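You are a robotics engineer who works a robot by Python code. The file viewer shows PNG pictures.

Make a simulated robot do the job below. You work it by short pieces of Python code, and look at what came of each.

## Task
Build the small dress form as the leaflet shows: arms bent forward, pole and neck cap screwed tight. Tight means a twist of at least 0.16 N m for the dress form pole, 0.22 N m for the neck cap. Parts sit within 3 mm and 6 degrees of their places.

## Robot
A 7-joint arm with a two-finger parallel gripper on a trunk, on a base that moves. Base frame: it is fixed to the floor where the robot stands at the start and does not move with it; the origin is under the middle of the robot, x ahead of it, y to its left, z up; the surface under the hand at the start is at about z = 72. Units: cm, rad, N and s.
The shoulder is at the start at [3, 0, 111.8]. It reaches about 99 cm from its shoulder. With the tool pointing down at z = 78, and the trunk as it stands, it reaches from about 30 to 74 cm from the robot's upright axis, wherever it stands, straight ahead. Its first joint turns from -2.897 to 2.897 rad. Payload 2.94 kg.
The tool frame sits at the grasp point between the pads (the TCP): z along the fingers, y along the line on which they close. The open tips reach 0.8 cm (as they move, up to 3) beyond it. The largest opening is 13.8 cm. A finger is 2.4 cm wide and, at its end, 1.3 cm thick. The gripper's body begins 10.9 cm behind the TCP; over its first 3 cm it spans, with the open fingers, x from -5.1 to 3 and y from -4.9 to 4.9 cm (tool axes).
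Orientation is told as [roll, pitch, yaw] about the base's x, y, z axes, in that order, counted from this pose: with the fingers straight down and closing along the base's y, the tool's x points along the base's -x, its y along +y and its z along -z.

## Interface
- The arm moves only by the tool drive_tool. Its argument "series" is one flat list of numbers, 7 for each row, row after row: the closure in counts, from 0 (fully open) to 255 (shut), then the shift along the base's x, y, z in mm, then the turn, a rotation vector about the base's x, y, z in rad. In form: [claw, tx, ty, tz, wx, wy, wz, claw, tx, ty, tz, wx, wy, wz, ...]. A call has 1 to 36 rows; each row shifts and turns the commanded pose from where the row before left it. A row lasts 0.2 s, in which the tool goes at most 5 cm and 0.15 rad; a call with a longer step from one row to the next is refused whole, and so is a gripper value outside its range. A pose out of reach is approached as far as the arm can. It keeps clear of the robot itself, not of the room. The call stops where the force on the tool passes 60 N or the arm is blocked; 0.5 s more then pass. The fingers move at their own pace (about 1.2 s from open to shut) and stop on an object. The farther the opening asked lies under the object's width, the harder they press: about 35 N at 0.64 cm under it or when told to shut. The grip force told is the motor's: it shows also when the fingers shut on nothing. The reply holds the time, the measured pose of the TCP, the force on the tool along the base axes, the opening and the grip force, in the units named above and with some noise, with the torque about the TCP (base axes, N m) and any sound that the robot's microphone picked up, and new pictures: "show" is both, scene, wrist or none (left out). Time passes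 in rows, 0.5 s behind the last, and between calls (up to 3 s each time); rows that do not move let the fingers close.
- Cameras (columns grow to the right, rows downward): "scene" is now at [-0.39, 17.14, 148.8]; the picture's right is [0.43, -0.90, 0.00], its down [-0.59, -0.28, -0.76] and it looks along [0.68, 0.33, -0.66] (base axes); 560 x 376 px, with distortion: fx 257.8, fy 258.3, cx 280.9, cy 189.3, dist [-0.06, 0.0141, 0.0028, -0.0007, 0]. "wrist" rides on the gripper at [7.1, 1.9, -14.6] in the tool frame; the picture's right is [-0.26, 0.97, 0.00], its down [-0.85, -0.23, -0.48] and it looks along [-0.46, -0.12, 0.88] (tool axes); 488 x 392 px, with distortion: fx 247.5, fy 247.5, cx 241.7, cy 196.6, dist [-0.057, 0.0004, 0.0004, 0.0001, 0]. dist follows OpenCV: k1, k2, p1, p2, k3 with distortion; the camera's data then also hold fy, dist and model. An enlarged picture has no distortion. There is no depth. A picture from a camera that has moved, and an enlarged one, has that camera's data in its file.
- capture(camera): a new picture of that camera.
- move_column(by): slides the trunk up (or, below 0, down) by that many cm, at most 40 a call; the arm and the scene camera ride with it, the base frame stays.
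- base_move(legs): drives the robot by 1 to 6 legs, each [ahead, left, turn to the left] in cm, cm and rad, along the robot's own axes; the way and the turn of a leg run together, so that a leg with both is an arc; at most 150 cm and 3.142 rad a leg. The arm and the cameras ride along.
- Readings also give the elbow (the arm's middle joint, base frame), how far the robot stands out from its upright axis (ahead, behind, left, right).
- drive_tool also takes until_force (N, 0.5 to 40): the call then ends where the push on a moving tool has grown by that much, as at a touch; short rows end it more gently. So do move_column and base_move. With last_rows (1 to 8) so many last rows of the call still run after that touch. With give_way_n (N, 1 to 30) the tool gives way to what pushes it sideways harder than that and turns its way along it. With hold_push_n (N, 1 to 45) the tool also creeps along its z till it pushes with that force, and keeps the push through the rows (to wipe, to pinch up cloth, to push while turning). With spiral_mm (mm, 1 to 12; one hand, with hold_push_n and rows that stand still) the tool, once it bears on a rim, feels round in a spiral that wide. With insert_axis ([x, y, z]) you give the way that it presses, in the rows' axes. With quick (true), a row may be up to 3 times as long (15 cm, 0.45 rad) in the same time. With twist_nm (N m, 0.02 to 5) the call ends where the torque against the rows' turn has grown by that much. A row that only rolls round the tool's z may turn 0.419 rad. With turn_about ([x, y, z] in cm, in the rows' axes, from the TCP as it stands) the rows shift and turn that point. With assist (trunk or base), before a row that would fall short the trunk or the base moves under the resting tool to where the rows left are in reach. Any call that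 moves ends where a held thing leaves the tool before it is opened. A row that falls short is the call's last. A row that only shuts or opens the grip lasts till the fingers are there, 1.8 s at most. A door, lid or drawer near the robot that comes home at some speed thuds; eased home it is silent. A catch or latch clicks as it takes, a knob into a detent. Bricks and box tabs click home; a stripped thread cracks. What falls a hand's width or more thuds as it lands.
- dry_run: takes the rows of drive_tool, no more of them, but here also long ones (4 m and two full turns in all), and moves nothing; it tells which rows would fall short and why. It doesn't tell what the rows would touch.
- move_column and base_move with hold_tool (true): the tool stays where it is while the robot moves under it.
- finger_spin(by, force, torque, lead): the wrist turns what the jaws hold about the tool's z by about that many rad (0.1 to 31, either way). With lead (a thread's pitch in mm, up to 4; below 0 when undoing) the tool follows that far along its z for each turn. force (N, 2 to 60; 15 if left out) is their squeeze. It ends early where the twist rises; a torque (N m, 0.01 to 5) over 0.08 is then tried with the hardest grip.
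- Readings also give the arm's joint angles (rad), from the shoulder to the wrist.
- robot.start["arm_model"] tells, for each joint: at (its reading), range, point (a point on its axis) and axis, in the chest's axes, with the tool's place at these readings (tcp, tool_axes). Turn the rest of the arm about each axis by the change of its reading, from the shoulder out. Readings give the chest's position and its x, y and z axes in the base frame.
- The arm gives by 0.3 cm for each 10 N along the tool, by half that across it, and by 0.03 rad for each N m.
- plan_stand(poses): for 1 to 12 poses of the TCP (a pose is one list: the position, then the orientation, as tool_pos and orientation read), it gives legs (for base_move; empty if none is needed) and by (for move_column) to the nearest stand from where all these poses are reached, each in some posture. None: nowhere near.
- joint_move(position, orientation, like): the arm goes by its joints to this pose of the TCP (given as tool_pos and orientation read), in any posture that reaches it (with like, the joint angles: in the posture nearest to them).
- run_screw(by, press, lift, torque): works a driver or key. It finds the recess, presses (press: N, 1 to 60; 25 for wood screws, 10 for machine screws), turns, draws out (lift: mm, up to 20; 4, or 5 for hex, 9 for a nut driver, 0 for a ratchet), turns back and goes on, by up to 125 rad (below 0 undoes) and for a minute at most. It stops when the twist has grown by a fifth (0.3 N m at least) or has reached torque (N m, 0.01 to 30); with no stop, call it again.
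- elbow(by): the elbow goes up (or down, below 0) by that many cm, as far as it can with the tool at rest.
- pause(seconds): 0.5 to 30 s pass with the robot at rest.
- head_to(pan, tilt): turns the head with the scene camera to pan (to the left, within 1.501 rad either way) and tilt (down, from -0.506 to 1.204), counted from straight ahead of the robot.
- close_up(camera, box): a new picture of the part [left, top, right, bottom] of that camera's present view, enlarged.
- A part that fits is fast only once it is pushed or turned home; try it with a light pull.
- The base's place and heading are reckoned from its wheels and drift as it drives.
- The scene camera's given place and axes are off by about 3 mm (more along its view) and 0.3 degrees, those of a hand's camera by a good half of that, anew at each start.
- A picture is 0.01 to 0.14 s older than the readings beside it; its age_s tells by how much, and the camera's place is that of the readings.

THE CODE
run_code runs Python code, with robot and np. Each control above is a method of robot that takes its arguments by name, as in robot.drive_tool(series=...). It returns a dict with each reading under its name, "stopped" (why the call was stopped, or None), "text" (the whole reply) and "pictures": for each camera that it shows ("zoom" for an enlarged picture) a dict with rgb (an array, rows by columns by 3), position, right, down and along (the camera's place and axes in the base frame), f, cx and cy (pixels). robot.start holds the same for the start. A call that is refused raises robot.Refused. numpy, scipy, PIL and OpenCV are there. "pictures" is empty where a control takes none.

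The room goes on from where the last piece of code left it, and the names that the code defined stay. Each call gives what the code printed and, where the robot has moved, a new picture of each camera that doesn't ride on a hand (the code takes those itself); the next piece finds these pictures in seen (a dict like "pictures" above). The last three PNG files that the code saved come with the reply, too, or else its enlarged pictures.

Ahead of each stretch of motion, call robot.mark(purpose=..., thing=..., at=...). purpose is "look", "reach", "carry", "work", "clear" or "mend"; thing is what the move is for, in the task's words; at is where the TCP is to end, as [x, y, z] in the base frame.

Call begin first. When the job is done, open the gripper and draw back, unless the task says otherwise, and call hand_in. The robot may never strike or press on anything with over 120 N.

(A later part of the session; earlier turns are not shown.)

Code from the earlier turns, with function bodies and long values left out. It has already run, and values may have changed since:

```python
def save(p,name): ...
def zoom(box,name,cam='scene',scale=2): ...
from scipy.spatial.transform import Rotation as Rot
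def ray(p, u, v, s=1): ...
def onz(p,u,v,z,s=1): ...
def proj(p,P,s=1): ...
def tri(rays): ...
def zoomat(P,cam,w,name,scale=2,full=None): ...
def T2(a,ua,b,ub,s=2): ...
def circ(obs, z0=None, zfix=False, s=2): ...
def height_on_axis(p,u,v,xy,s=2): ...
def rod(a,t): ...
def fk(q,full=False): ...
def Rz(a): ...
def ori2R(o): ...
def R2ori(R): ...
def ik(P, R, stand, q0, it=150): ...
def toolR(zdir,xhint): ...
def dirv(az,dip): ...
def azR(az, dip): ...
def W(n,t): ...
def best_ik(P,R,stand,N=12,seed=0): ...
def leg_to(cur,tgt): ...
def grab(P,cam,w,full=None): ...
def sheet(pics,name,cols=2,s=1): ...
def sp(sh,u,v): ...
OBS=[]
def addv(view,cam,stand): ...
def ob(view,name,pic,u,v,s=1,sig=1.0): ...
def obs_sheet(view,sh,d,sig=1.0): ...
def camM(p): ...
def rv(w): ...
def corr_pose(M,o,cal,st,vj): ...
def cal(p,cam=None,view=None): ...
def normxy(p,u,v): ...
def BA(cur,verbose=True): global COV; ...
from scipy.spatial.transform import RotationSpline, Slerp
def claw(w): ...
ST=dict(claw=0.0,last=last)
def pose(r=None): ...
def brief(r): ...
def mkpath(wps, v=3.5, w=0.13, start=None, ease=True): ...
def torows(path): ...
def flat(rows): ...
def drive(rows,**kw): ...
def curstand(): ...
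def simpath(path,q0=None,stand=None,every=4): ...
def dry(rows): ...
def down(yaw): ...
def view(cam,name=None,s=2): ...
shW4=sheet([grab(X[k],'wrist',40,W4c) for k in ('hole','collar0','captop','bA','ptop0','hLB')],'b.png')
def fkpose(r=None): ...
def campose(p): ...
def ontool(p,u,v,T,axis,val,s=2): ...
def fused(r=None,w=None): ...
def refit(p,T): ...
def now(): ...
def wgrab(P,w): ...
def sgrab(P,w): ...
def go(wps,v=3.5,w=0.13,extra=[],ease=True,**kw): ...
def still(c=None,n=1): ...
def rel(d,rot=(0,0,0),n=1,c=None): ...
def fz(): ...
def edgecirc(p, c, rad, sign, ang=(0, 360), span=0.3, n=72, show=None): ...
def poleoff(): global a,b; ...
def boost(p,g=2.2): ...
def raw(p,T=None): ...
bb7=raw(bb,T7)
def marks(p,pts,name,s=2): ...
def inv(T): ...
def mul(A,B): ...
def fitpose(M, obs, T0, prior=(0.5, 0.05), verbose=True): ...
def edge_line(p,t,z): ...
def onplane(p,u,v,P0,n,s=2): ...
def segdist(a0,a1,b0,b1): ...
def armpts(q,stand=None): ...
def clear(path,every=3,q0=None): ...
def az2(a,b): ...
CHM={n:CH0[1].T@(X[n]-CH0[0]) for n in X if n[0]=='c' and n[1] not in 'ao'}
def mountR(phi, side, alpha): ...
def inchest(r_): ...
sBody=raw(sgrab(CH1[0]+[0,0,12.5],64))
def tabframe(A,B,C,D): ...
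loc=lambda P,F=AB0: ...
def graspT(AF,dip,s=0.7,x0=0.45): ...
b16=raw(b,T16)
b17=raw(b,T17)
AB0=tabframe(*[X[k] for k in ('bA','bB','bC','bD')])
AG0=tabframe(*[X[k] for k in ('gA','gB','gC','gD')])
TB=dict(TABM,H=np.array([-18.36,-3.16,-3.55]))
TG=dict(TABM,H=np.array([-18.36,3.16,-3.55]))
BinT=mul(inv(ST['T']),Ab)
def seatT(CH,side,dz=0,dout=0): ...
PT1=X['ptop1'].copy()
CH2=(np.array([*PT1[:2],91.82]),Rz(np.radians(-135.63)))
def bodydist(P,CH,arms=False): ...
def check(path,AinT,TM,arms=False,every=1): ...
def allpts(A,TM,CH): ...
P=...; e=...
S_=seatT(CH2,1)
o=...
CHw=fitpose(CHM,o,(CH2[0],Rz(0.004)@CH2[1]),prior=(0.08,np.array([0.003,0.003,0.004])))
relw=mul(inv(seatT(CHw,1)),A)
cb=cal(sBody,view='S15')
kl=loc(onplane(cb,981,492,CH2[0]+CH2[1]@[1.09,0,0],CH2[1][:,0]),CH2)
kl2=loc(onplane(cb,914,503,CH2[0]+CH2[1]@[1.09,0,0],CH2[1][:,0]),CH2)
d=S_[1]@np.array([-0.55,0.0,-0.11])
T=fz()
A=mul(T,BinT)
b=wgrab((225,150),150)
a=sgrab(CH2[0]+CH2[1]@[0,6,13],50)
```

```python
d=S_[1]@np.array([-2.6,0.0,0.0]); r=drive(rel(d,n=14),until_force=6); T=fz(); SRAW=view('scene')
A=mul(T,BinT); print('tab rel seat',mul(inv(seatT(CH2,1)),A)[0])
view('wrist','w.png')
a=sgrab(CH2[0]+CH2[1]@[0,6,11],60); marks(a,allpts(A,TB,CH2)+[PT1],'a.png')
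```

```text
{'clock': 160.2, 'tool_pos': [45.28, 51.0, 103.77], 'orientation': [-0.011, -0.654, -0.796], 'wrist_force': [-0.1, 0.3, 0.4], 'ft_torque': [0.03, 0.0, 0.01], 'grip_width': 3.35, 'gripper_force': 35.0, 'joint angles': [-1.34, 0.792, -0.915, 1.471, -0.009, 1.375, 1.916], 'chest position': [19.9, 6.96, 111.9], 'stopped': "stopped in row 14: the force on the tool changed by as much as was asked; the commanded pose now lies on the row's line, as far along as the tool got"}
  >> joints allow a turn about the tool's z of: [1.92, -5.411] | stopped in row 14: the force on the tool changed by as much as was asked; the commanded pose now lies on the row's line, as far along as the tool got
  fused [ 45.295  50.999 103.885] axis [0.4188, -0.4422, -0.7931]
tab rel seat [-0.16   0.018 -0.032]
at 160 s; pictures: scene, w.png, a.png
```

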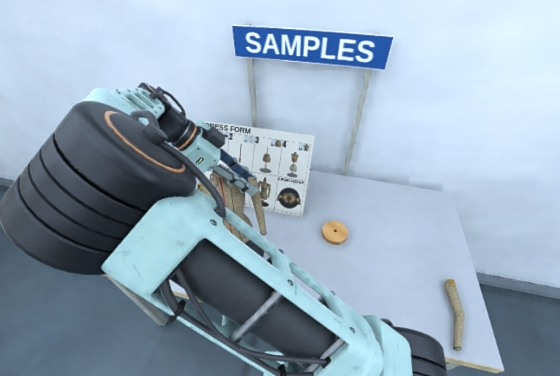

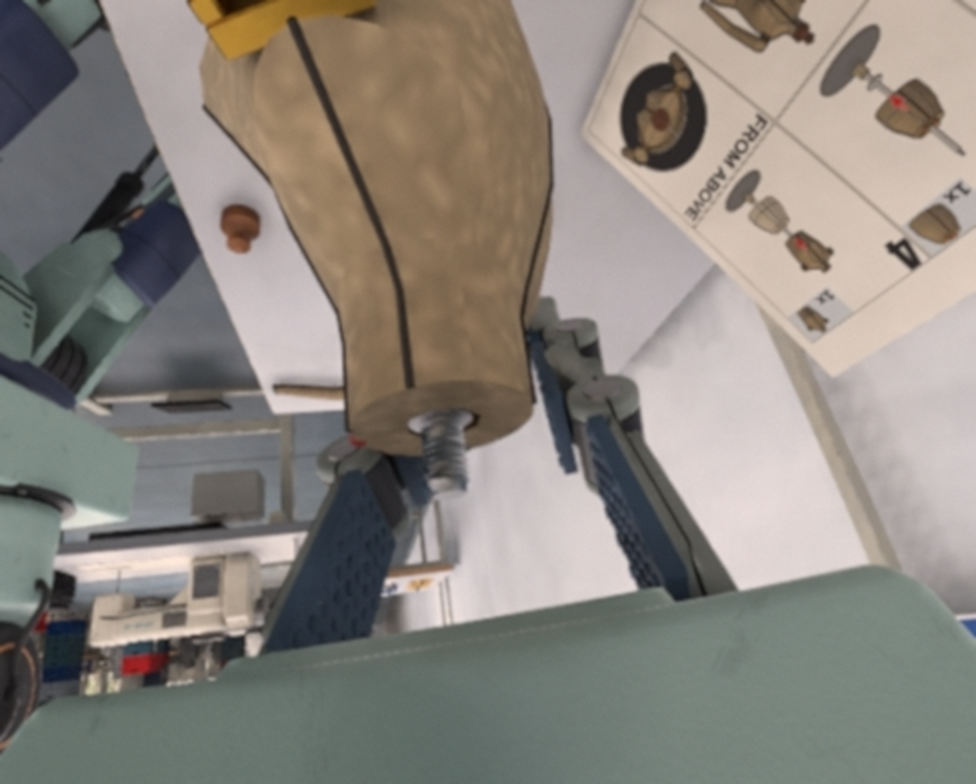

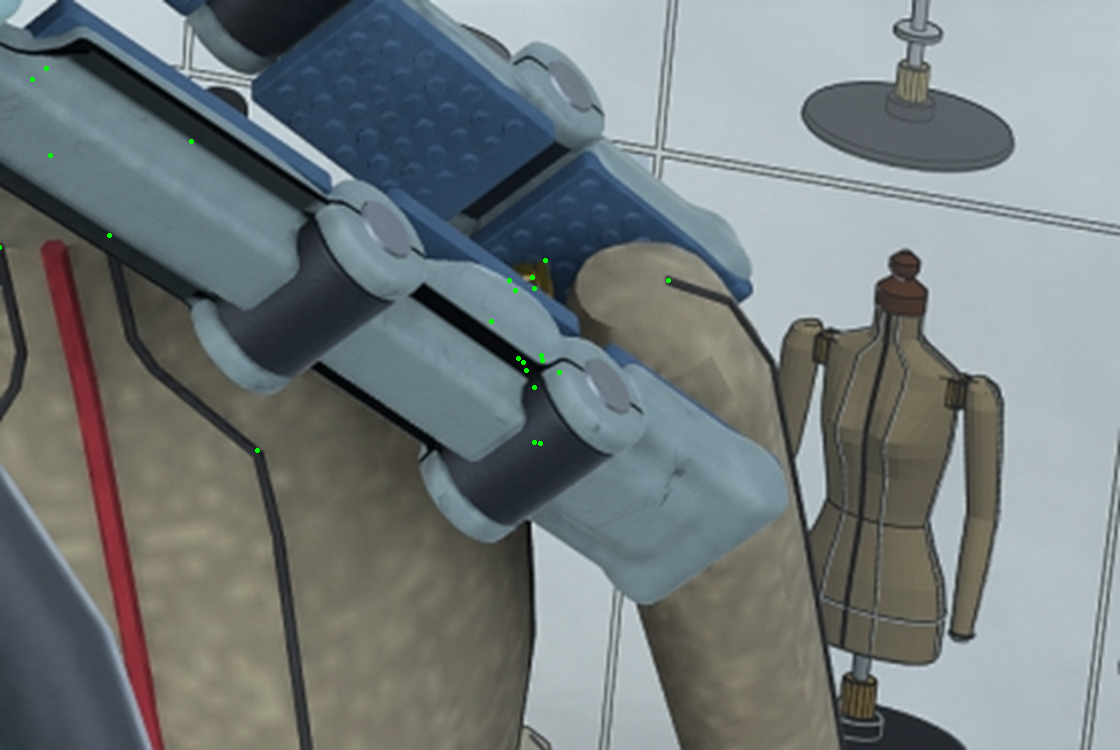

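```python
o=[(cal(o_[2],view=o_[0]),o_[1][1],o_[3],o_[4],1) for o_ in OBS if o_[1] in ('gA','gB','gC','gD','gH')]
AG0=fitpose(TG,o,(AG0[0],Rz(np.radians(26.5))@rod(np.array([0,1.,0]),0.078)@rod(np.array([1.,0,0]),-0.014)),prior=(0.2,0.01)); print(AG0)
Tg,G=graspT(AG0,33); off=np.array([0,0,3.2])-1.0*Tg[1][:,2]
T=now(); Rm=Slerp([0,1],Rot.from_matrix([T[1],Tg[1]]))
wps=[(T[0]+[0,0,6.5],T[1],claw(5.2)),(T[0]+[5,-7,8.5],Rm(0.1).as_matrix(),claw(5.2)),([60,22,106],Rm(0.5).as_matrix(),claw(5.2)),([67,1,91],Rm(0.8).as_matrix(),claw(5.2)),(Tg[0]+off,Tg[1],claw(5.2))]
path=mkpath(wps,v=4.0,start=T); check(path,None,None,True,2); rows=torows(path)
for k in range(len(rows)): rows[k][0]=claw(5.2)
dr=dry(rows)
if 'every row' in dr['text']:
    robot.mark(purpose='clear',thing='left arm of the dress form',at=[float(x) for x in T[0]+[0,0,6.5]])
    r=drive(still(claw(5.2)))
    robot.mark(purpose='reach',thing='right arm of the dress form',at=[float(x) for x in Tg[0]])
    r=drive(rows); T19=fz(); SRAW=view('scene'); print('err',T19[0]-Tg[0]-off,Rot.from_matrix(T19[1]@Tg[1].T).as_rotvec())
    b=wgrab(AG0[0]+AG0[1]@[-1,0,-1],84); marks(b,[AG0[0]+AG0[1]@TG[k] for k in TG],'b.png'); b19=raw(b,T19)
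    sB2=sgrab(CH2[0]+CH2[1]@[0,1,12.5],76); marks(sB2,allpts(seatT(CH2,1,-0.12),TB,CH2),'a.png')
    sheet([sgrab(CH2[0],190)],'c.png',1,2)
```

```text
fit rms 0.74 d [ 0.005 -0.001  0.003 -0.003  0.008  0.   ] sd [0.006 0.015 0.014 0.007 0.004 0.003]
(array([68.6  , -6.214, 75.086]), array([[ 0.892, -0.447,  0.072],
       [ 0.445,  0.894,  0.05 ],
       [-0.087, -0.013,  0.996]]))
0 [ 45.3  51.  103.9] [-1.34  0.79 -0.91  1.47 -0.01  1.37  1.92] [7.0, 1.9, 0.0] [ 46.4  49.8 101.7] 
2 [ 45.3  51.  108.5] [-1.34  0.74 -0.94  1.41 -0.04  1.47  1.89] [10.5, 6.3, 1.7] [ 46.4  49.8 106.4] 
4 [ 48.4  46.9 112.1] [-1.3   0.58 -0.96  1.49 -0.07  1.45  1.71] [12.2, 10.7, 5.9] [ 49.3  45.8 109.8] 
6 [ 52.2  40.4 112.1] [-1.19  0.42 -0.96  1.63 -0.08  1.37  1.45] [14.2, 15.0, 11.0] [ 52.9  39.4 109.6] 
8 [ 55.4  33.6 110.5] [-0.97  0.34 -0.93  1.72 -0.01  1.34  1.09] [18.6, 18.7, 16.8] [ 55.6  32.8 107.9] 
10 [ 58.2  26.8 108. ] [-0.7   0.38 -0.9   1.74  0.09  1.36  0.68] [22.1, 23.3, 23.2] [ 57.9  26.1 105.4] 
12 [ 60.7  20.1 105.2] [-0.42  0.5  -0.84  1.69  0.16  1.42  0.3 ] [27.1, 29.2, 29.9] [ 60.   19.4 102.6] 
14 [ 62.9  13.6 101.6] [-0.19  0.64 -0.79  1.62  0.19  1.45  0.02] [32.6, 35.3, 36.5] [61.9 13.  99.2] 
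16 [64.9  7.6 97.3] [ 0.01  0.8  -0.73  1.51  0.18  1.48 -0.2 ] [38.4, 41.5, 42.7] [63.6  6.8 95.1] 
18 [66.6  2.1 92.2] [ 0.18  1.   -0.67  1.34  0.16  1.53 -0.37] [44.4, 47.6, 48.3] [65.1  1.3 90.2] 
20 [68.1 -2.3 86.1] [ 0.33  1.25 -0.61  1.07  0.11  1.65 -0.51] [50.1, 52.8, 52.9] [66.3 -3.2 84.3] 
22 [69.2 -5.3 79.9] [ 0.46  1.53 -0.58  0.69  0.06  1.82 -0.61] [54.2, 56.3, 56.1] [67.2 -6.3 78.4] 
DRY every row is in reach
{'clock': 161.1, 'tool_pos': [45.24, 51.23, 103.82], 'orientation': [-0.011, -0.654, -0.796], 'wrist_force': [0.8, 0.2, 0.4], 'ft_torque': [-0.04, 0.0, -0.01], 'grip_width': 5.19, 'gripper_force': 0.0, 'joint angles': [-1.34, 0.794, -0.915, 1.468, -0.007, 1.379, 1.916], 'chest position': [19.9, 6.96, 111.9], 'stopped': None}
  >> mean force: [0.14, 0.1, 0.34] | joints allow a turn about the tool's z of: [1.92, -5.411]
{'clock': 166.1, 'tool_pos': [69.25, -5.82, 78.42], 'orientation': [-0.028, 1.005, 0.438], 'wrist_force': [-0.3, -0.1, -1.2], 'ft_torque': [0.0, 0.03, -0.01], 'grip_width': 5.19, 'gripper_force': 0.1, 'joint angles': [0.497, 1.606, -0.56, 0.576, 0.037, 1.871, -0.625], 'chest position': [19.89, 6.96, 111.91], 'stopped': None}
  >> joints allow a turn about the tool's z of: [3.84, -2.443]
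  fused [69.152 -5.778 78.431] axis [-0.7533, -0.3831, -0.5346]
err [-0.225  0.045 -0.074] [ 0.     0.    -0.001]
at 166 s; pictures: scene, b.png, a.png, c.png
```

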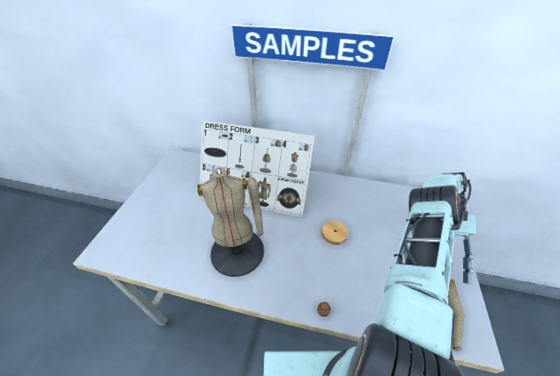

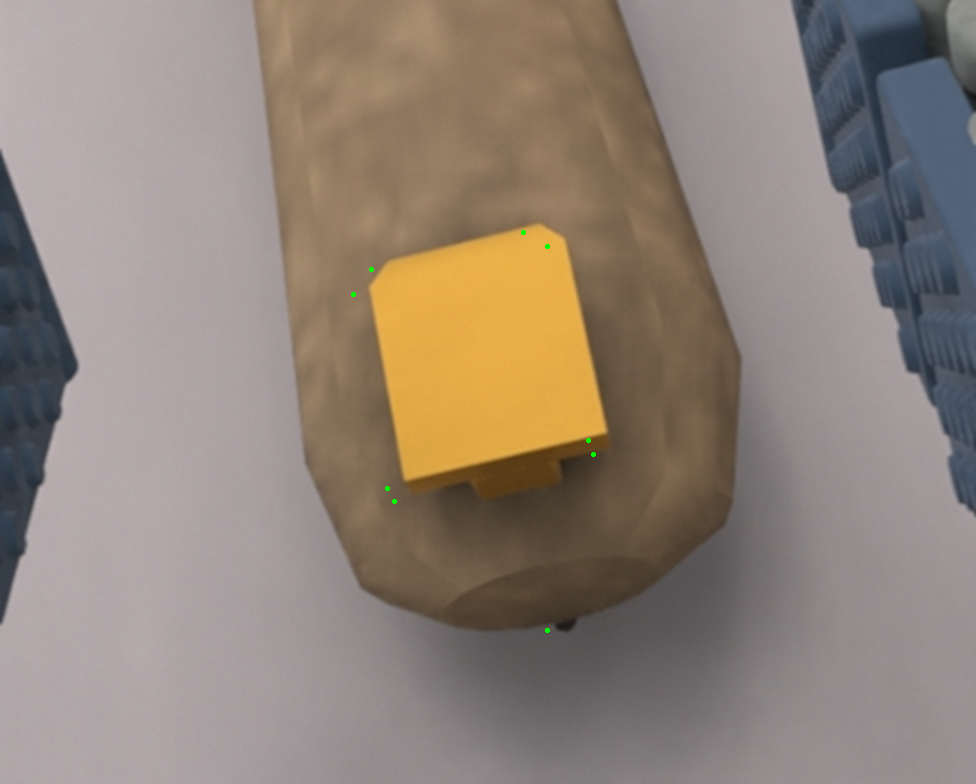

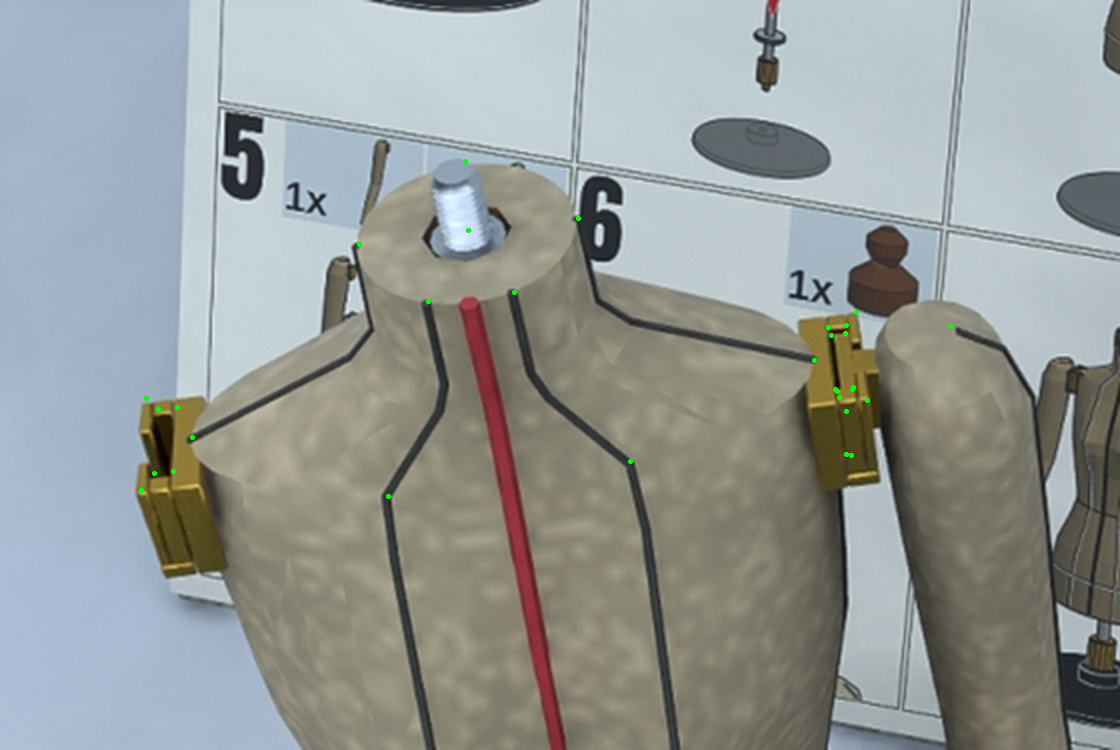

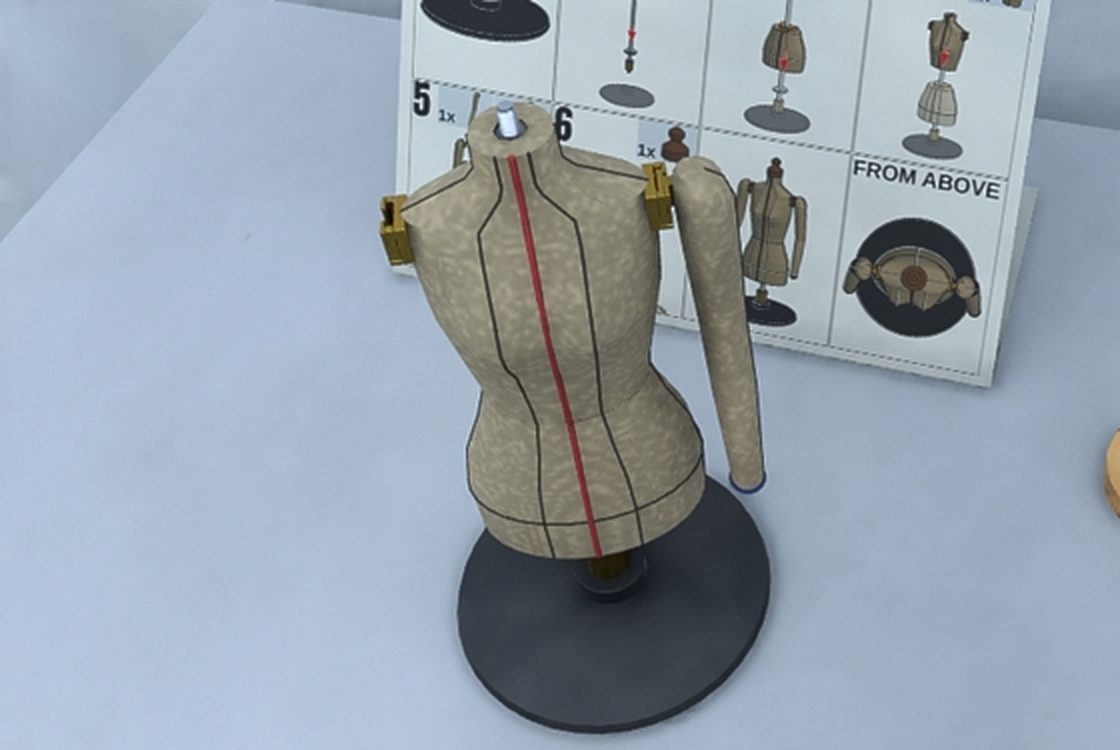

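```python
addv('W19','wrist',3); pp=dict(A=(607,432),B=(404,481),C=(565,238),D=(369,287),E=(541,224),F=(389,261))
for n,(u,v) in pp.items():
    if n in 'ABCD': ob('W19','g'+n,b19,u,v,2)
AG1=fitpose(TG,[(b,n,u,v,2) for n,(u,v) in pp.items()]+[(b,'S',566,624,2)],AG0,prior=(np.array([0.1,0.1,0.05]),0.006))
Tg,G=graspT(AG1,33)
r=go([(Tg[0]+[0,0,0.8],Tg[1],claw(4.7)),(Tg[0]+[0,0,0.0],Tg[1],claw(4.5))],v=0.7,until_force=5); T20=ST['T']; print('err',T20[0]-Tg[0],Rot.from_matrix(T20[1]@Tg[1].T).as_rotvec())
b=wgrab(AG1[0]+AG1[1]@[-1,0,-1],110); marks(b,[AG1[0]+AG1[1]@TG[k] for k in TG],'b.png')
print('lowest corner',T20[0]+T20[1]@[-1.3,0,2.65]); print('want',proj(b,[T20[0]+T20[1]@(BinT[0]+BinT[1]@TG[k]) for k in 'AB'],2))
```

```text
fit rms 0.47 d [-0.071  0.115  0.03   0.002  0.001  0.001] sd [0.021 0.017 0.042 0.005 0.005 0.004]
{'clock': 168.2, 'tool_pos': [68.69, -6.34, 74.7], 'orientation': [-0.03, 1.005, 0.439], 'wrist_force': [0.2, 0.5, -0.2], 'ft_torque': [0.0, -0.02, -0.02], 'grip_width': 4.6, 'gripper_force': 0.1, 'joint angles': [0.529, 1.693, -0.55, 0.483, 0.044, 1.869, -0.597], 'chest position': [19.9, 6.96, 111.9], 'stopped': None}
  >> joints allow a turn about the tool's z of: [3.665, -2.443]
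  fused [68.664 -6.209 74.771] [-0.0273, 1.0046, 0.4395]
err [ 0.111 -0.119 -0.03 ] [-0.003 -0.003 -0.002]
lowest corner [67.303 -6.93  72.253]
want [[548.918 429.439]
 [361.411 474.768]]
at 168 s; pictures: scene, b.png
```

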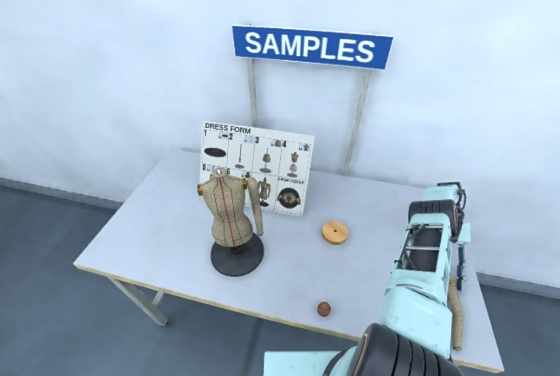

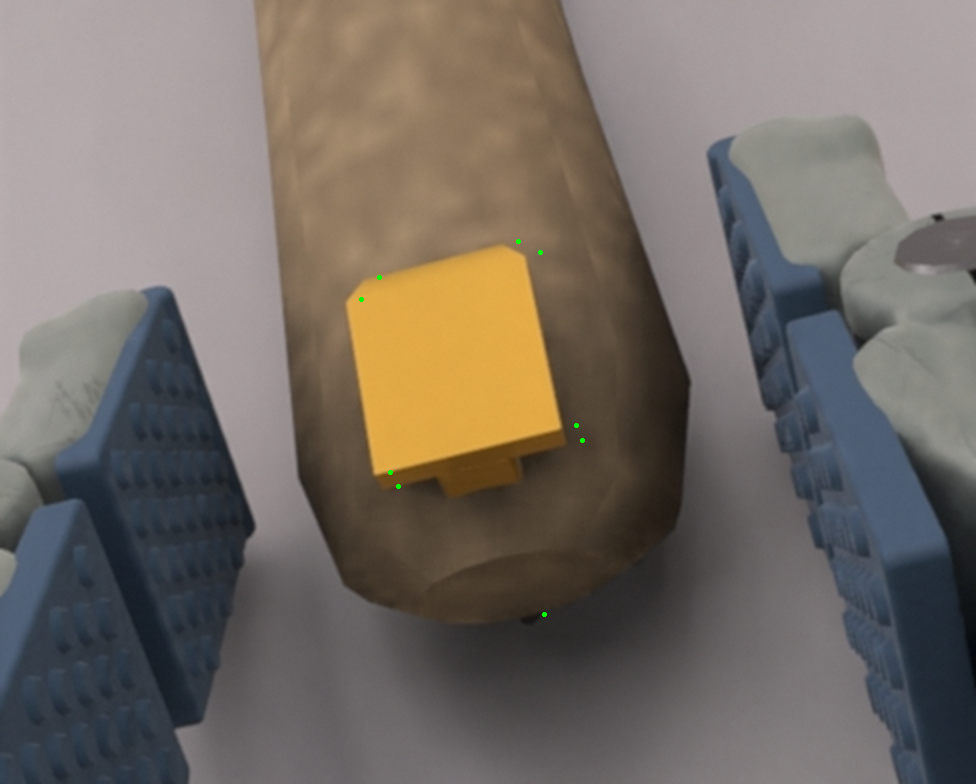

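```python
r=drive([[claw(3.9),-0.2,0.3,0,0,0,0],[claw(3.4),0,0,0,0,0,0],[claw(2.0),0,0,0,0,0,0]]); T21=fz()
Ap=mul(T21,BinT)
b=wgrab(Ap[0]+Ap[1]@[-0.6,0,-0.5],56); h=wgrab(Ap[0]+Ap[1]@TG['H'],30); marks(b,[Ap[0]+Ap[1]@TG[k] for k in TG],'b.png'); marks(h,[Ap[0]+Ap[1]@TG['H']],'a.png',1)
```

```text
{'clock': 169.6, 'tool_pos': [68.7, -6.35, 74.69], 'orientation': [-0.012, 1.006, 0.453], 'wrist_force': [-0.7, 0.3, 0.9], 'ft_torque': [0.01, -0.02, 0.0], 'grip_width': 3.36, 'gripper_force': 35.1, 'joint angles': [0.532, 1.698, -0.546, 0.473, 0.044, 1.876, -0.604], 'chest position': [19.9, 6.96, 111.9], 'stopped': None}
  >> mean force: [0.3, 0.4, 0.03] | joints allow a turn about the tool's z of: [3.665, -2.443]
  fused [68.675 -6.184 74.747] axis [-0.7542, -0.3799, -0.5356]
at 170 s; pictures: scene, b.png, a.png
```

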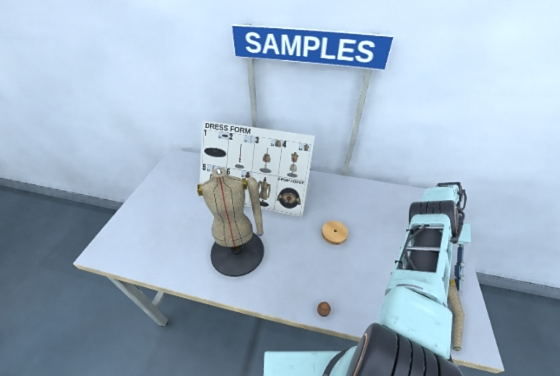

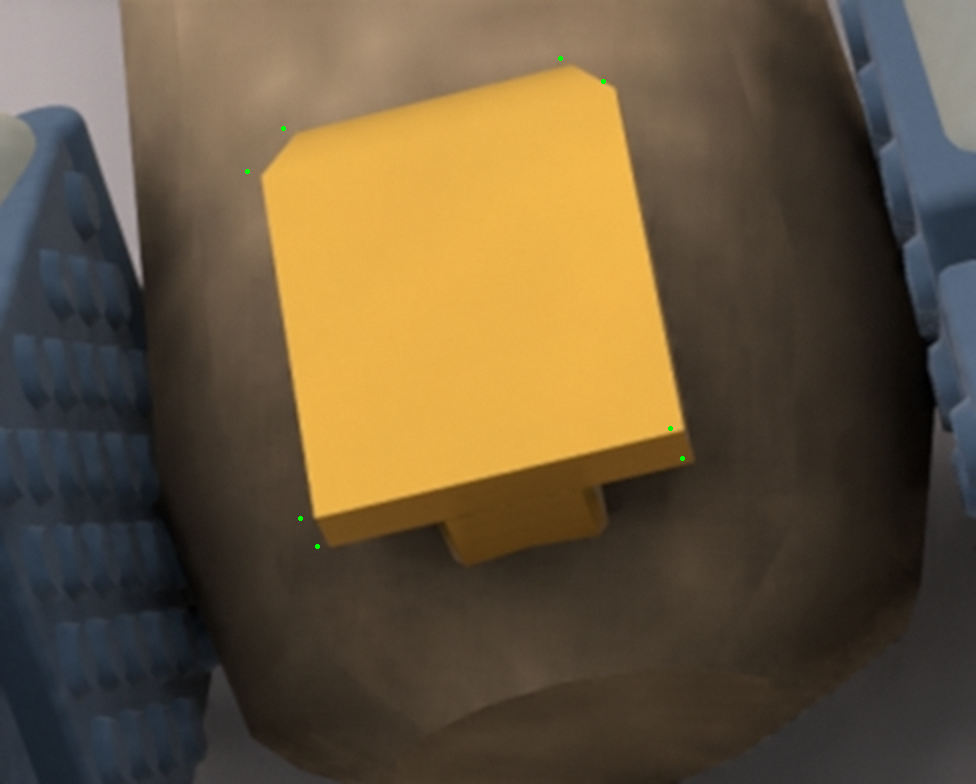

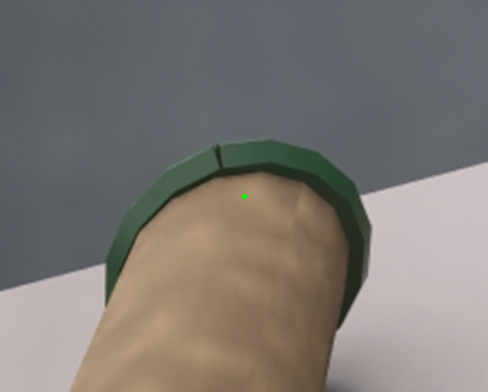

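```python
o=[(b,n,u,v,2) for n,(u,v) in dict(A=(684,428),B=(315,517),C=(615,89),D=(261,176),E=(571,65),F=(298,132),Ai=(695,461),Bi=(331,547)).items()]+[(h,'H',238,252,1)]
Ag=fitpose(TG,o,Ap,prior=(0.06,0.015)); GinT=mul(inv(T21),Ag); print(GinT)
o=[(sB2,n,u,v,2) for n,(u,v) in dict(cSRT=(356,246),cRT=(427,303),cLT=(514,292),cSLT=(577,219),cSRend=(189,440),cSLend=(815,359),cRsh=(388,497),cLsh=(632,463)).items()]
CH3=fitpose(CHM,o,CH2,prior=(0.05,np.array([0.003,0.003,0.05]))); print(CH3[0],np.degrees(np.arctan2(CH3[1][1,0],CH3[1][0,0])))
CH2=(CH3[0],Rz(np.arctan2(CH3[1][1,0],CH3[1][0,0])))
Tt=mul(seatT(CH2,-1,6.3,0.3),inv(GinT)); print(Tt[0],R2ori(Tt[1]))
T=T21; Rm=Slerp([0,1],Rot.from_matrix([T[1],Tt[1]])); cw=lambda f,l,z: np.array([*(CH2[0]+CH2[1]@[f,l,0])[:2],z])
wps=[(T[0]+[-1.2,-0.1,5],T[1],None),([60,5,96],Rm(0.3).as_matrix(),None),([45,30,111],Rm(0.7).as_matrix(),None),(cw(11,-2,113),Rm(0.93).as_matrix(),None),(cw(4,-8,112),Rm(0.99).as_matrix(),None),(Tt[0],Tt[1],None)]
path=mkpath(wps,v=3.4,w=0.125,start=T); check(path,GinT,TG,True); rows=torows(path); dr=dry(rows[:35]+[[ST['claw'],0,0,-63,0,0,0]])
```

```text
fit rms 0.59 d [-0.047  0.023 -0.07  -0.006 -0.02   0.008] sd [0.02  0.016 0.037 0.006 0.002 0.001]
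(array([ 0.385,  0.008, -0.206]), array([[-0.6  , -0.009,  0.8  ],
       [ 0.001,  1.   ,  0.012],
       [-0.8  ,  0.008, -0.6  ]]))
  fit rms 0.5 d [-0.018 -0.001  0.008 -0.    -0.001  0.008] sd [0.036 0.038 0.039 0.002 0.002 0.006]
[41.017 55.282 91.828] -135.1847837678043
[ 36.623  59.708 110.374] [ 0.001 -0.644  2.365]
0 [68.7 -6.2 74.7] [ 0.53  1.7  -0.55  0.47  0.04  1.88 -0.6 ] [55.0, 56.9, 56.7, 57.1] [ 50.6 -11.7  73. ] 
1 [68.4 -6.2 76. ] [ 0.51  1.64 -0.55  0.58  0.04  1.84 -0.62] [54.9, 56.8, 56.7, 57.2] [ 50.4 -11.8  74.3] 
2 [67.8 -6.3 78.6] [ 0.47  1.54 -0.56  0.74  0.03  1.78 -0.64] [54.5, 56.5, 56.5, 57.1] [ 49.7 -11.8  76.9] 
3 [66.8 -6.  81.8] [ 0.41  1.39 -0.55  0.96  0.01  1.68 -0.72] [54.1, 55.8, 55.9, 57.6] [ 49.1 -12.3  79.5] 
4 [65.7 -4.9 84.7] [ 0.36  1.25 -0.54  1.15 -0.01  1.59 -0.81] [53.1, 54.5, 54.5, 57.4] [ 48.5 -12.1  81.6] 
5 [64.6 -3.3 87.4] [ 0.32  1.12 -0.53  1.29 -0.02  1.53 -0.89] [51.7, 52.7, 52.6, 56.5] [ 47.9 -11.3  83.4] 
6 [63.5 -1.3 89.8] [ 0.28  1.   -0.51  1.41 -0.03  1.49 -0.95] [50.1, 50.6, 50.4, 55.1] [ 47.4 -10.   85. ] 
7 [62.4  0.8 92.1] [ 0.25  0.89 -0.49  1.51 -0.03  1.46 -1.  ] [48.6, 48.5, 47.9, 53.5] [46.8 -8.4 86.3] 
8 [61.1  3.1 94.2] [ 0.22  0.79 -0.47  1.59 -0.03  1.44 -1.06] [47.1, 46.2, 45.4, 51.7] [46.3 -6.6 87.5] 
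9 [59.8  5.3 96.3] [ 0.19  0.68 -0.44  1.67 -0.03  1.43 -1.11] [45.9, 44.1, 42.8, 49.8] [45.7 -4.7 88.5] 
10 [58.4  7.5 98.3] [ 0.16  0.59 -0.42  1.73 -0.02  1.43 -1.15] [44.6, 42.0, 40.2, 47.7] [45.  -2.6 89.6] 
11 [ 57.    9.8 100.2] [ 0.14  0.5  -0.4   1.78 -0.01  1.44 -1.19] [43.4, 39.9, 37.5, 45.5] [44.3 -0.4 90.7] 
12 [ 55.6  12.2 102.1] [ 0.11  0.42 -0.37  1.82  0.01  1.45 -1.22] [42.1, 38.0, 34.8, 43.1] [43.6  2.  91.6] 
13 [ 54.2  14.6 103.9] [ 0.09  0.34 -0.34  1.85  0.04  1.46 -1.25] [40.9, 36.1, 31.9, 40.5] [42.8  4.6 92.5] 
14 [ 52.8  17.1 105.5] [ 0.06  0.27 -0.31  1.88  0.07  1.47 -1.28] [39.7, 34.2, 29.1, 37.8] [42.   7.3 93.4] 
15 [ 51.3  19.7 107. ] [ 0.04  0.21 -0.28  1.9   0.11  1.48 -1.3 ] [38.4, 32.4, 26.2, 35.0] [41.2 10.2 94.1] 
16 [ 49.7  22.3 108.4] [ 0.01  0.16 -0.25  1.92  0.15  1.49 -1.32] [37.0, 30.6, 23.2, 32.1] [40.3 13.3 94.6] 
17 [ 48.1  25.  109.6] [-0.02  0.11 -0.22  1.94  0.2   1.48 -1.34] [35.5, 28.8, 20.4, 29.1] [39.4 16.5 95.1] 
18 [ 46.5  27.7 110.5] [-0.04  0.07 -0.19  1.95  0.25  1.47 -1.37] [33.9, 27.0, 17.6, 26.0] [38.4 19.8 95.2] 
19 [ 44.7  30.4 111.1] [-0.07  0.04 -0.15  1.97  0.3   1.44 -1.4 ] [32.0, 25.1, 14.9, 23.0] [37.2 23.3 95.2] 
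20 [ 42.7  33.  111.5] [-0.11  0.01 -0.12  2.    0.35  1.41 -1.4 ] [30.1, 23.3, 12.8, 20.6] [35.6 26.5 95.2] 
21 [ 40.4  35.4 111.9] [-0.14 -0.02 -0.08  2.02  0.4   1.37 -1.41] [28.4, 21.8, 11.6, 18.9] [33.8 29.6 95.1] 
22 [ 38.1  37.8 112.2] [-0.18 -0.04 -0.05  2.04  0.44  1.33 -1.41] [26.8, 20.5, 11.3, 17.8] [31.9 32.6 95.1] 
23 [ 35.9  40.3 112.5] [-0.22 -0.06 -0.01  2.06  0.49  1.28 -1.42] [25.2, 19.6, 11.3, 16.9] [30.  35.8 95.1] 
24 [ 33.9  42.9 112.8] [-0.25 -0.06  0.02  2.06  0.54  1.23 -1.44] [23.6, 18.9, 11.0, 15.7] [28.4 39.2 95. ] 
25 [ 32.4  45.8 112.9] [-0.29 -0.04  0.06  2.04  0.59  1.18 -1.47] [21.9, 17.7, 10.3, 13.9] [27.2 43.  94.9] 
26 [ 31.8  49.1 113. ] [-0.31  0.01  0.08  2.    0.63  1.13 -1.53] [20.0, 15.5, 8.8, 11.1] [26.9 47.2 94.8] 
27 [ 31.9  52.4 112.8] [-0.33  0.08  0.1   1.94  0.65  1.1  -1.55] [18.1, 13.3, 7.2, 8.2] [27.1 51.1 94.5] 
28 [ 32.1  55.7 112.5] [-0.35  0.16  0.11  1.86  0.67  1.07 -1.57] [15.4, 11.4, 5.8, 5.3] [27.5 54.9 94.1] 
29 [ 33.   58.7 111.7] [-0.35  0.24  0.12  1.79  0.69  1.04 -1.63] [12.7, 9.7, 4.9, 2.3] [28.6 58.5 93.3] 
30 [ 35.4  59.5 110.8] [-0.33  0.3   0.11  1.74  0.69  1.06 -1.67] [11.9, 8.7, 4.0, 0.3] [30.9 59.4 92.4] 
31 [ 36.6  59.7 110.4] [-0.31  0.32  0.11  1.72  0.69  1.07 -1.7 ] [11.8, 8.3, 3.6, 0.0] [32.2 59.7 91.9] 
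DRY every row is in reach
at 170 s; pictures: scene
```

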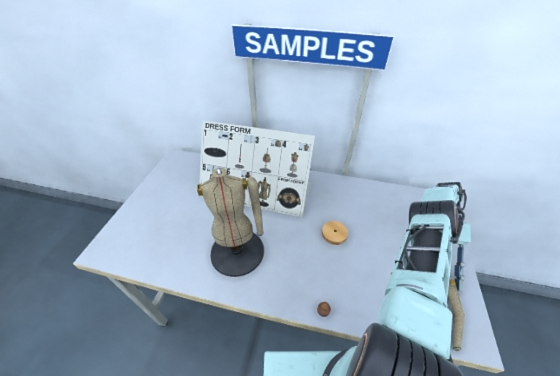

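```python
Tf=mul(seatT(CH2,-1,-0.12),inv(GinT))
robot.mark(purpose='carry',thing='right arm of the dress form',at=[float(x) for x in Tf[0]])
r=drive(rows); T=fz(); SRAW=view('scene'); view('wrist','w.png')
A=mul(T,GinT); rl=mul(inv(seatT(CH2,-1)),A); print('tab rel seat',rl[0],Rot.from_matrix(rl[1]).as_rotvec())
b=wgrab(CH2[0]+CH2[1]@[0,-4,15.5],160); marks(b,allpts(A,TG,CH2)+[PT1],'b.png')
a=sgrab(CH2[0]+CH2[1]@[0,-5,14.5],70); marks(a,allpts(A,TG,CH2)+[PT1],'a.png')
```

```text
{'clock': 177.6, 'tool_pos': [36.69, 59.82, 110.51], 'orientation': [-0.005, -0.648, 2.366], 'wrist_force': [-0.1, 0.1, 0.1], 'ft_torque': [-0.03, 0.01, 0.03], 'grip_width': 3.36, 'gripper_force': 34.5, 'joint angles': [0.522, 0.714, 1.353, 1.723, -0.152, 0.906, -1.051], 'chest position': [19.87, 6.91, 111.8], 'stopped': None}
  >> joints allow a turn about the tool's z of: [4.712, -2.618]
  fused [ 36.621  59.763 110.422] axis [-0.4279, 0.4255, -0.7974]
tab rel seat [ 6.346 -0.037 -0.34 ] [-0.002 -0.004  0.003]
at 178 s; pictures: scene, w.png, b.png, a.png
```

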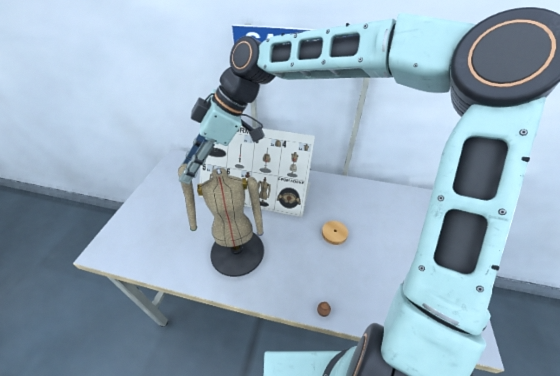

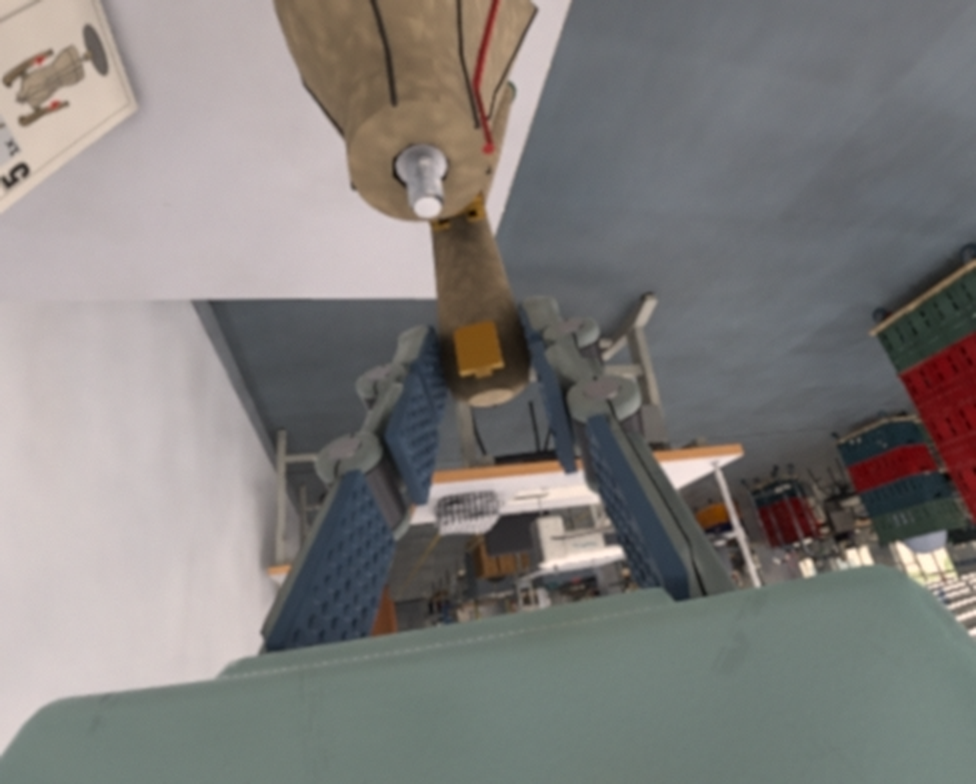

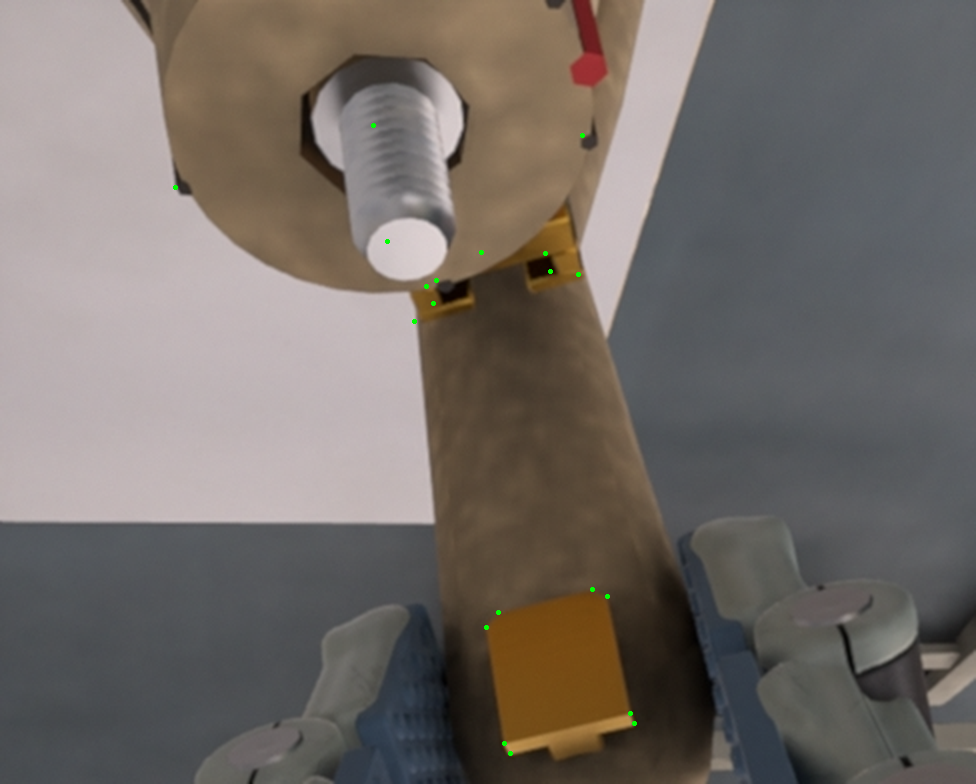

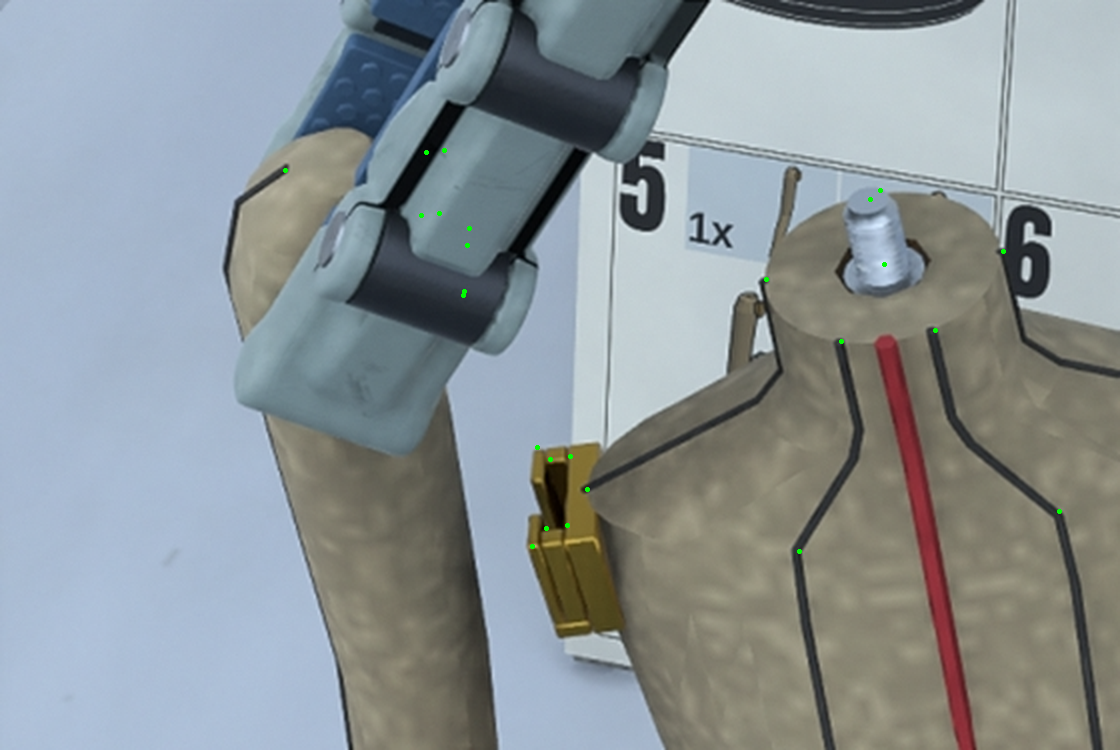

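```python
addv('W22','wrist',3); ob('W22','ptop1',raw(b,T),407,249,2)
o=[(b,n,u,v,2) for n,(u,v) in dict(cRT=(589,142),cSRT=(445,285),cBT=(184,188),cneck=(385,128),ckRF=(582,276),ckRB=(418,322),sRbF=(553,253),sRlF=(558,271)).items()]
CHw=fitpose(CHM,o,CH2,prior=(0.08,np.array([0.003,0.003,0.008])))
relw=mul(inv(seatT(CHw,-1)),A); print('wrist rel',relw[0],Rot.from_matrix(relw[1]).as_rotvec())
print('slot',[loc(onz(a,u,v,CH2[0][2]+12.18,2),CH2) for u,v in [(566,461),(545,462),(565,526),(545,529)]])
S_=seatT(CH2,-1); d=S_[1]@(np.array([2.1,0,-0.07])-np.array([relw[0][0],relw[0][1],(relw[0][2]+rl[0][2])/2])); print(d)
r=drive(rel(d*[0.5,0.5,0.55],n=2)+rel(d*[0.5,0.5,0.33],n=2)+rel(d*[0,0,0.12],n=2)); T=fz(); SRAW=view('scene')
A=mul(T,GinT); print('tab rel seat',mul(inv(seatT(CH2,-1)),A)[0])
b=wgrab((225,150),150); marks(b,allpts(A,TG,CH2)+[PT1],'b.png')
a=sgrab(CH2[0]+CH2[1]@[0,-5,13],50); marks(a,allpts(A,TG,CH2)+[PT1],'a.png')
```

```text
fit rms 1.03 d [-0.071 -0.062  0.017 -0.003 -0.    -0.003] sd [0.04  0.046 0.04  0.002 0.002 0.003]
wrist rel [ 6.341 -0.08  -0.296] [ 0.001 -0.006  0.005]
slot [array([-0.682, -5.541, 12.18 ]), array([-0.72 , -5.863, 12.18 ]), array([ 0.769, -5.509, 12.18 ]), array([ 0.778, -5.809, 12.18 ])]
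[ 0.118 -0.233 -4.241]
{'clock': 179.3, 'tool_pos': [36.72, 59.69, 106.25], 'orientation': [-0.005, -0.647, 2.363], 'wrist_force': [-0.2, -0.4, -0.4], 'ft_torque': [0.0, 0.03, 0.0], 'grip_width': 3.36, 'gripper_force': 34.7, 'joint angles': [0.506, 0.756, 1.302, 1.787, -0.185, 0.815, -1.07], 'chest position': [19.86, 6.91, 111.8], 'stopped': None}
  >> joints allow a turn about the tool's z of: [4.712, -2.618]
  fused [ 36.657  59.569 106.261] axis [-0.4255, 0.426, -0.7984]
tab rel seat [ 2.185  0.075 -0.177]
at 179 s; pictures: scene, b.png, a.png
```

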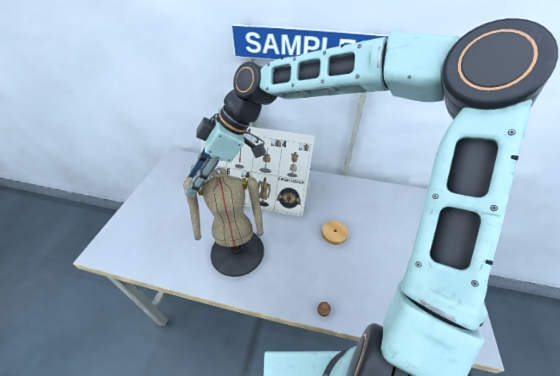

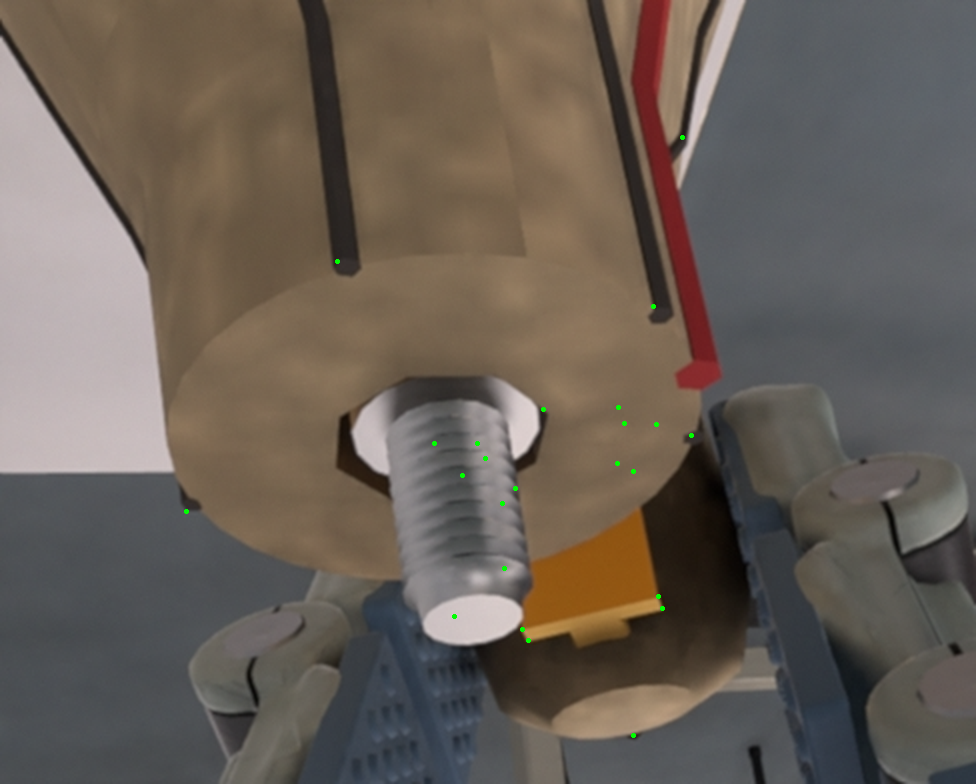

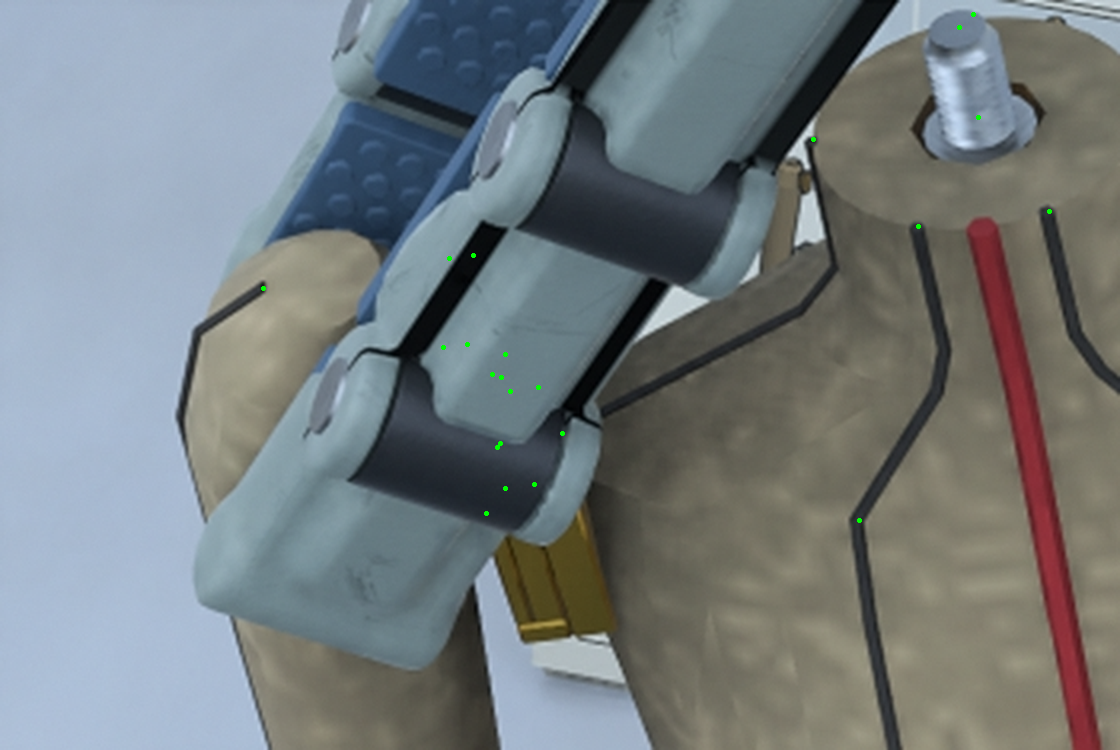

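```python
o=[(b,n,u,v,2) for n,(u,v) in dict(cSLT=(346,268),cLT=(660,316),cBT=(190,506),cRT=(692,438),cneck=(442,440)).items()]
CHw=fitpose(CHM,o,CHw,prior=(0.08,np.array([0.003,0.003,0.004])))
relw=mul(inv(seatT(CHw,-1)),A); print('wrist rel',relw[0],Rot.from_matrix(relw[1]).as_rotvec())
d=S_[1]@np.array([-0.25,-0.03,0.11]); r=drive(rel(d,n=2)); T=fz(); SRAW=view('scene')
A=mul(T,GinT); print('tab rel seat',mul(inv(seatT(CH2,-1)),A)[0])
b=wgrab((225,150),150); marks(b,allpts(A,TG,CH2)+[PT1],'b.png')
a=sgrab(CH2[0]+CH2[1]@[0,-5,13],50); marks(a,allpts(A,TG,CH2)+[PT1],'a.png')
```

```text
fit rms 1.53 d [-0.005 -0.013 -0.07  -0.006  0.    -0.006] sd [0.043 0.056 0.025 0.003 0.002 0.004]
wrist rel [ 2.273  0.106 -0.09 ] [ 0.004 -0.008  0.01 ]
{'clock': 179.8, 'tool_pos': [36.91, 59.58, 106.11], 'orientation': [-0.005, -0.647, 2.363], 'wrist_force': [0.7, 1.5, -0.3], 'ft_torque': [0.03, -0.03, -0.01], 'grip_width': 3.36, 'gripper_force': 34.2, 'joint angles': [0.508, 0.757, 1.3, 1.791, -0.185, 0.812, -1.073], 'chest position': [19.87, 6.91, 111.8], 'stopped': None}
  >> joints allow a turn about the tool's z of: [4.712, -2.618]
  fused [ 36.787  59.509 106.051] axis [-0.4264, 0.4258, -0.798]
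tab rel seat [ 1.975  0.025 -0.044]
at 180 s; pictures: scene, b.png, a.png
```

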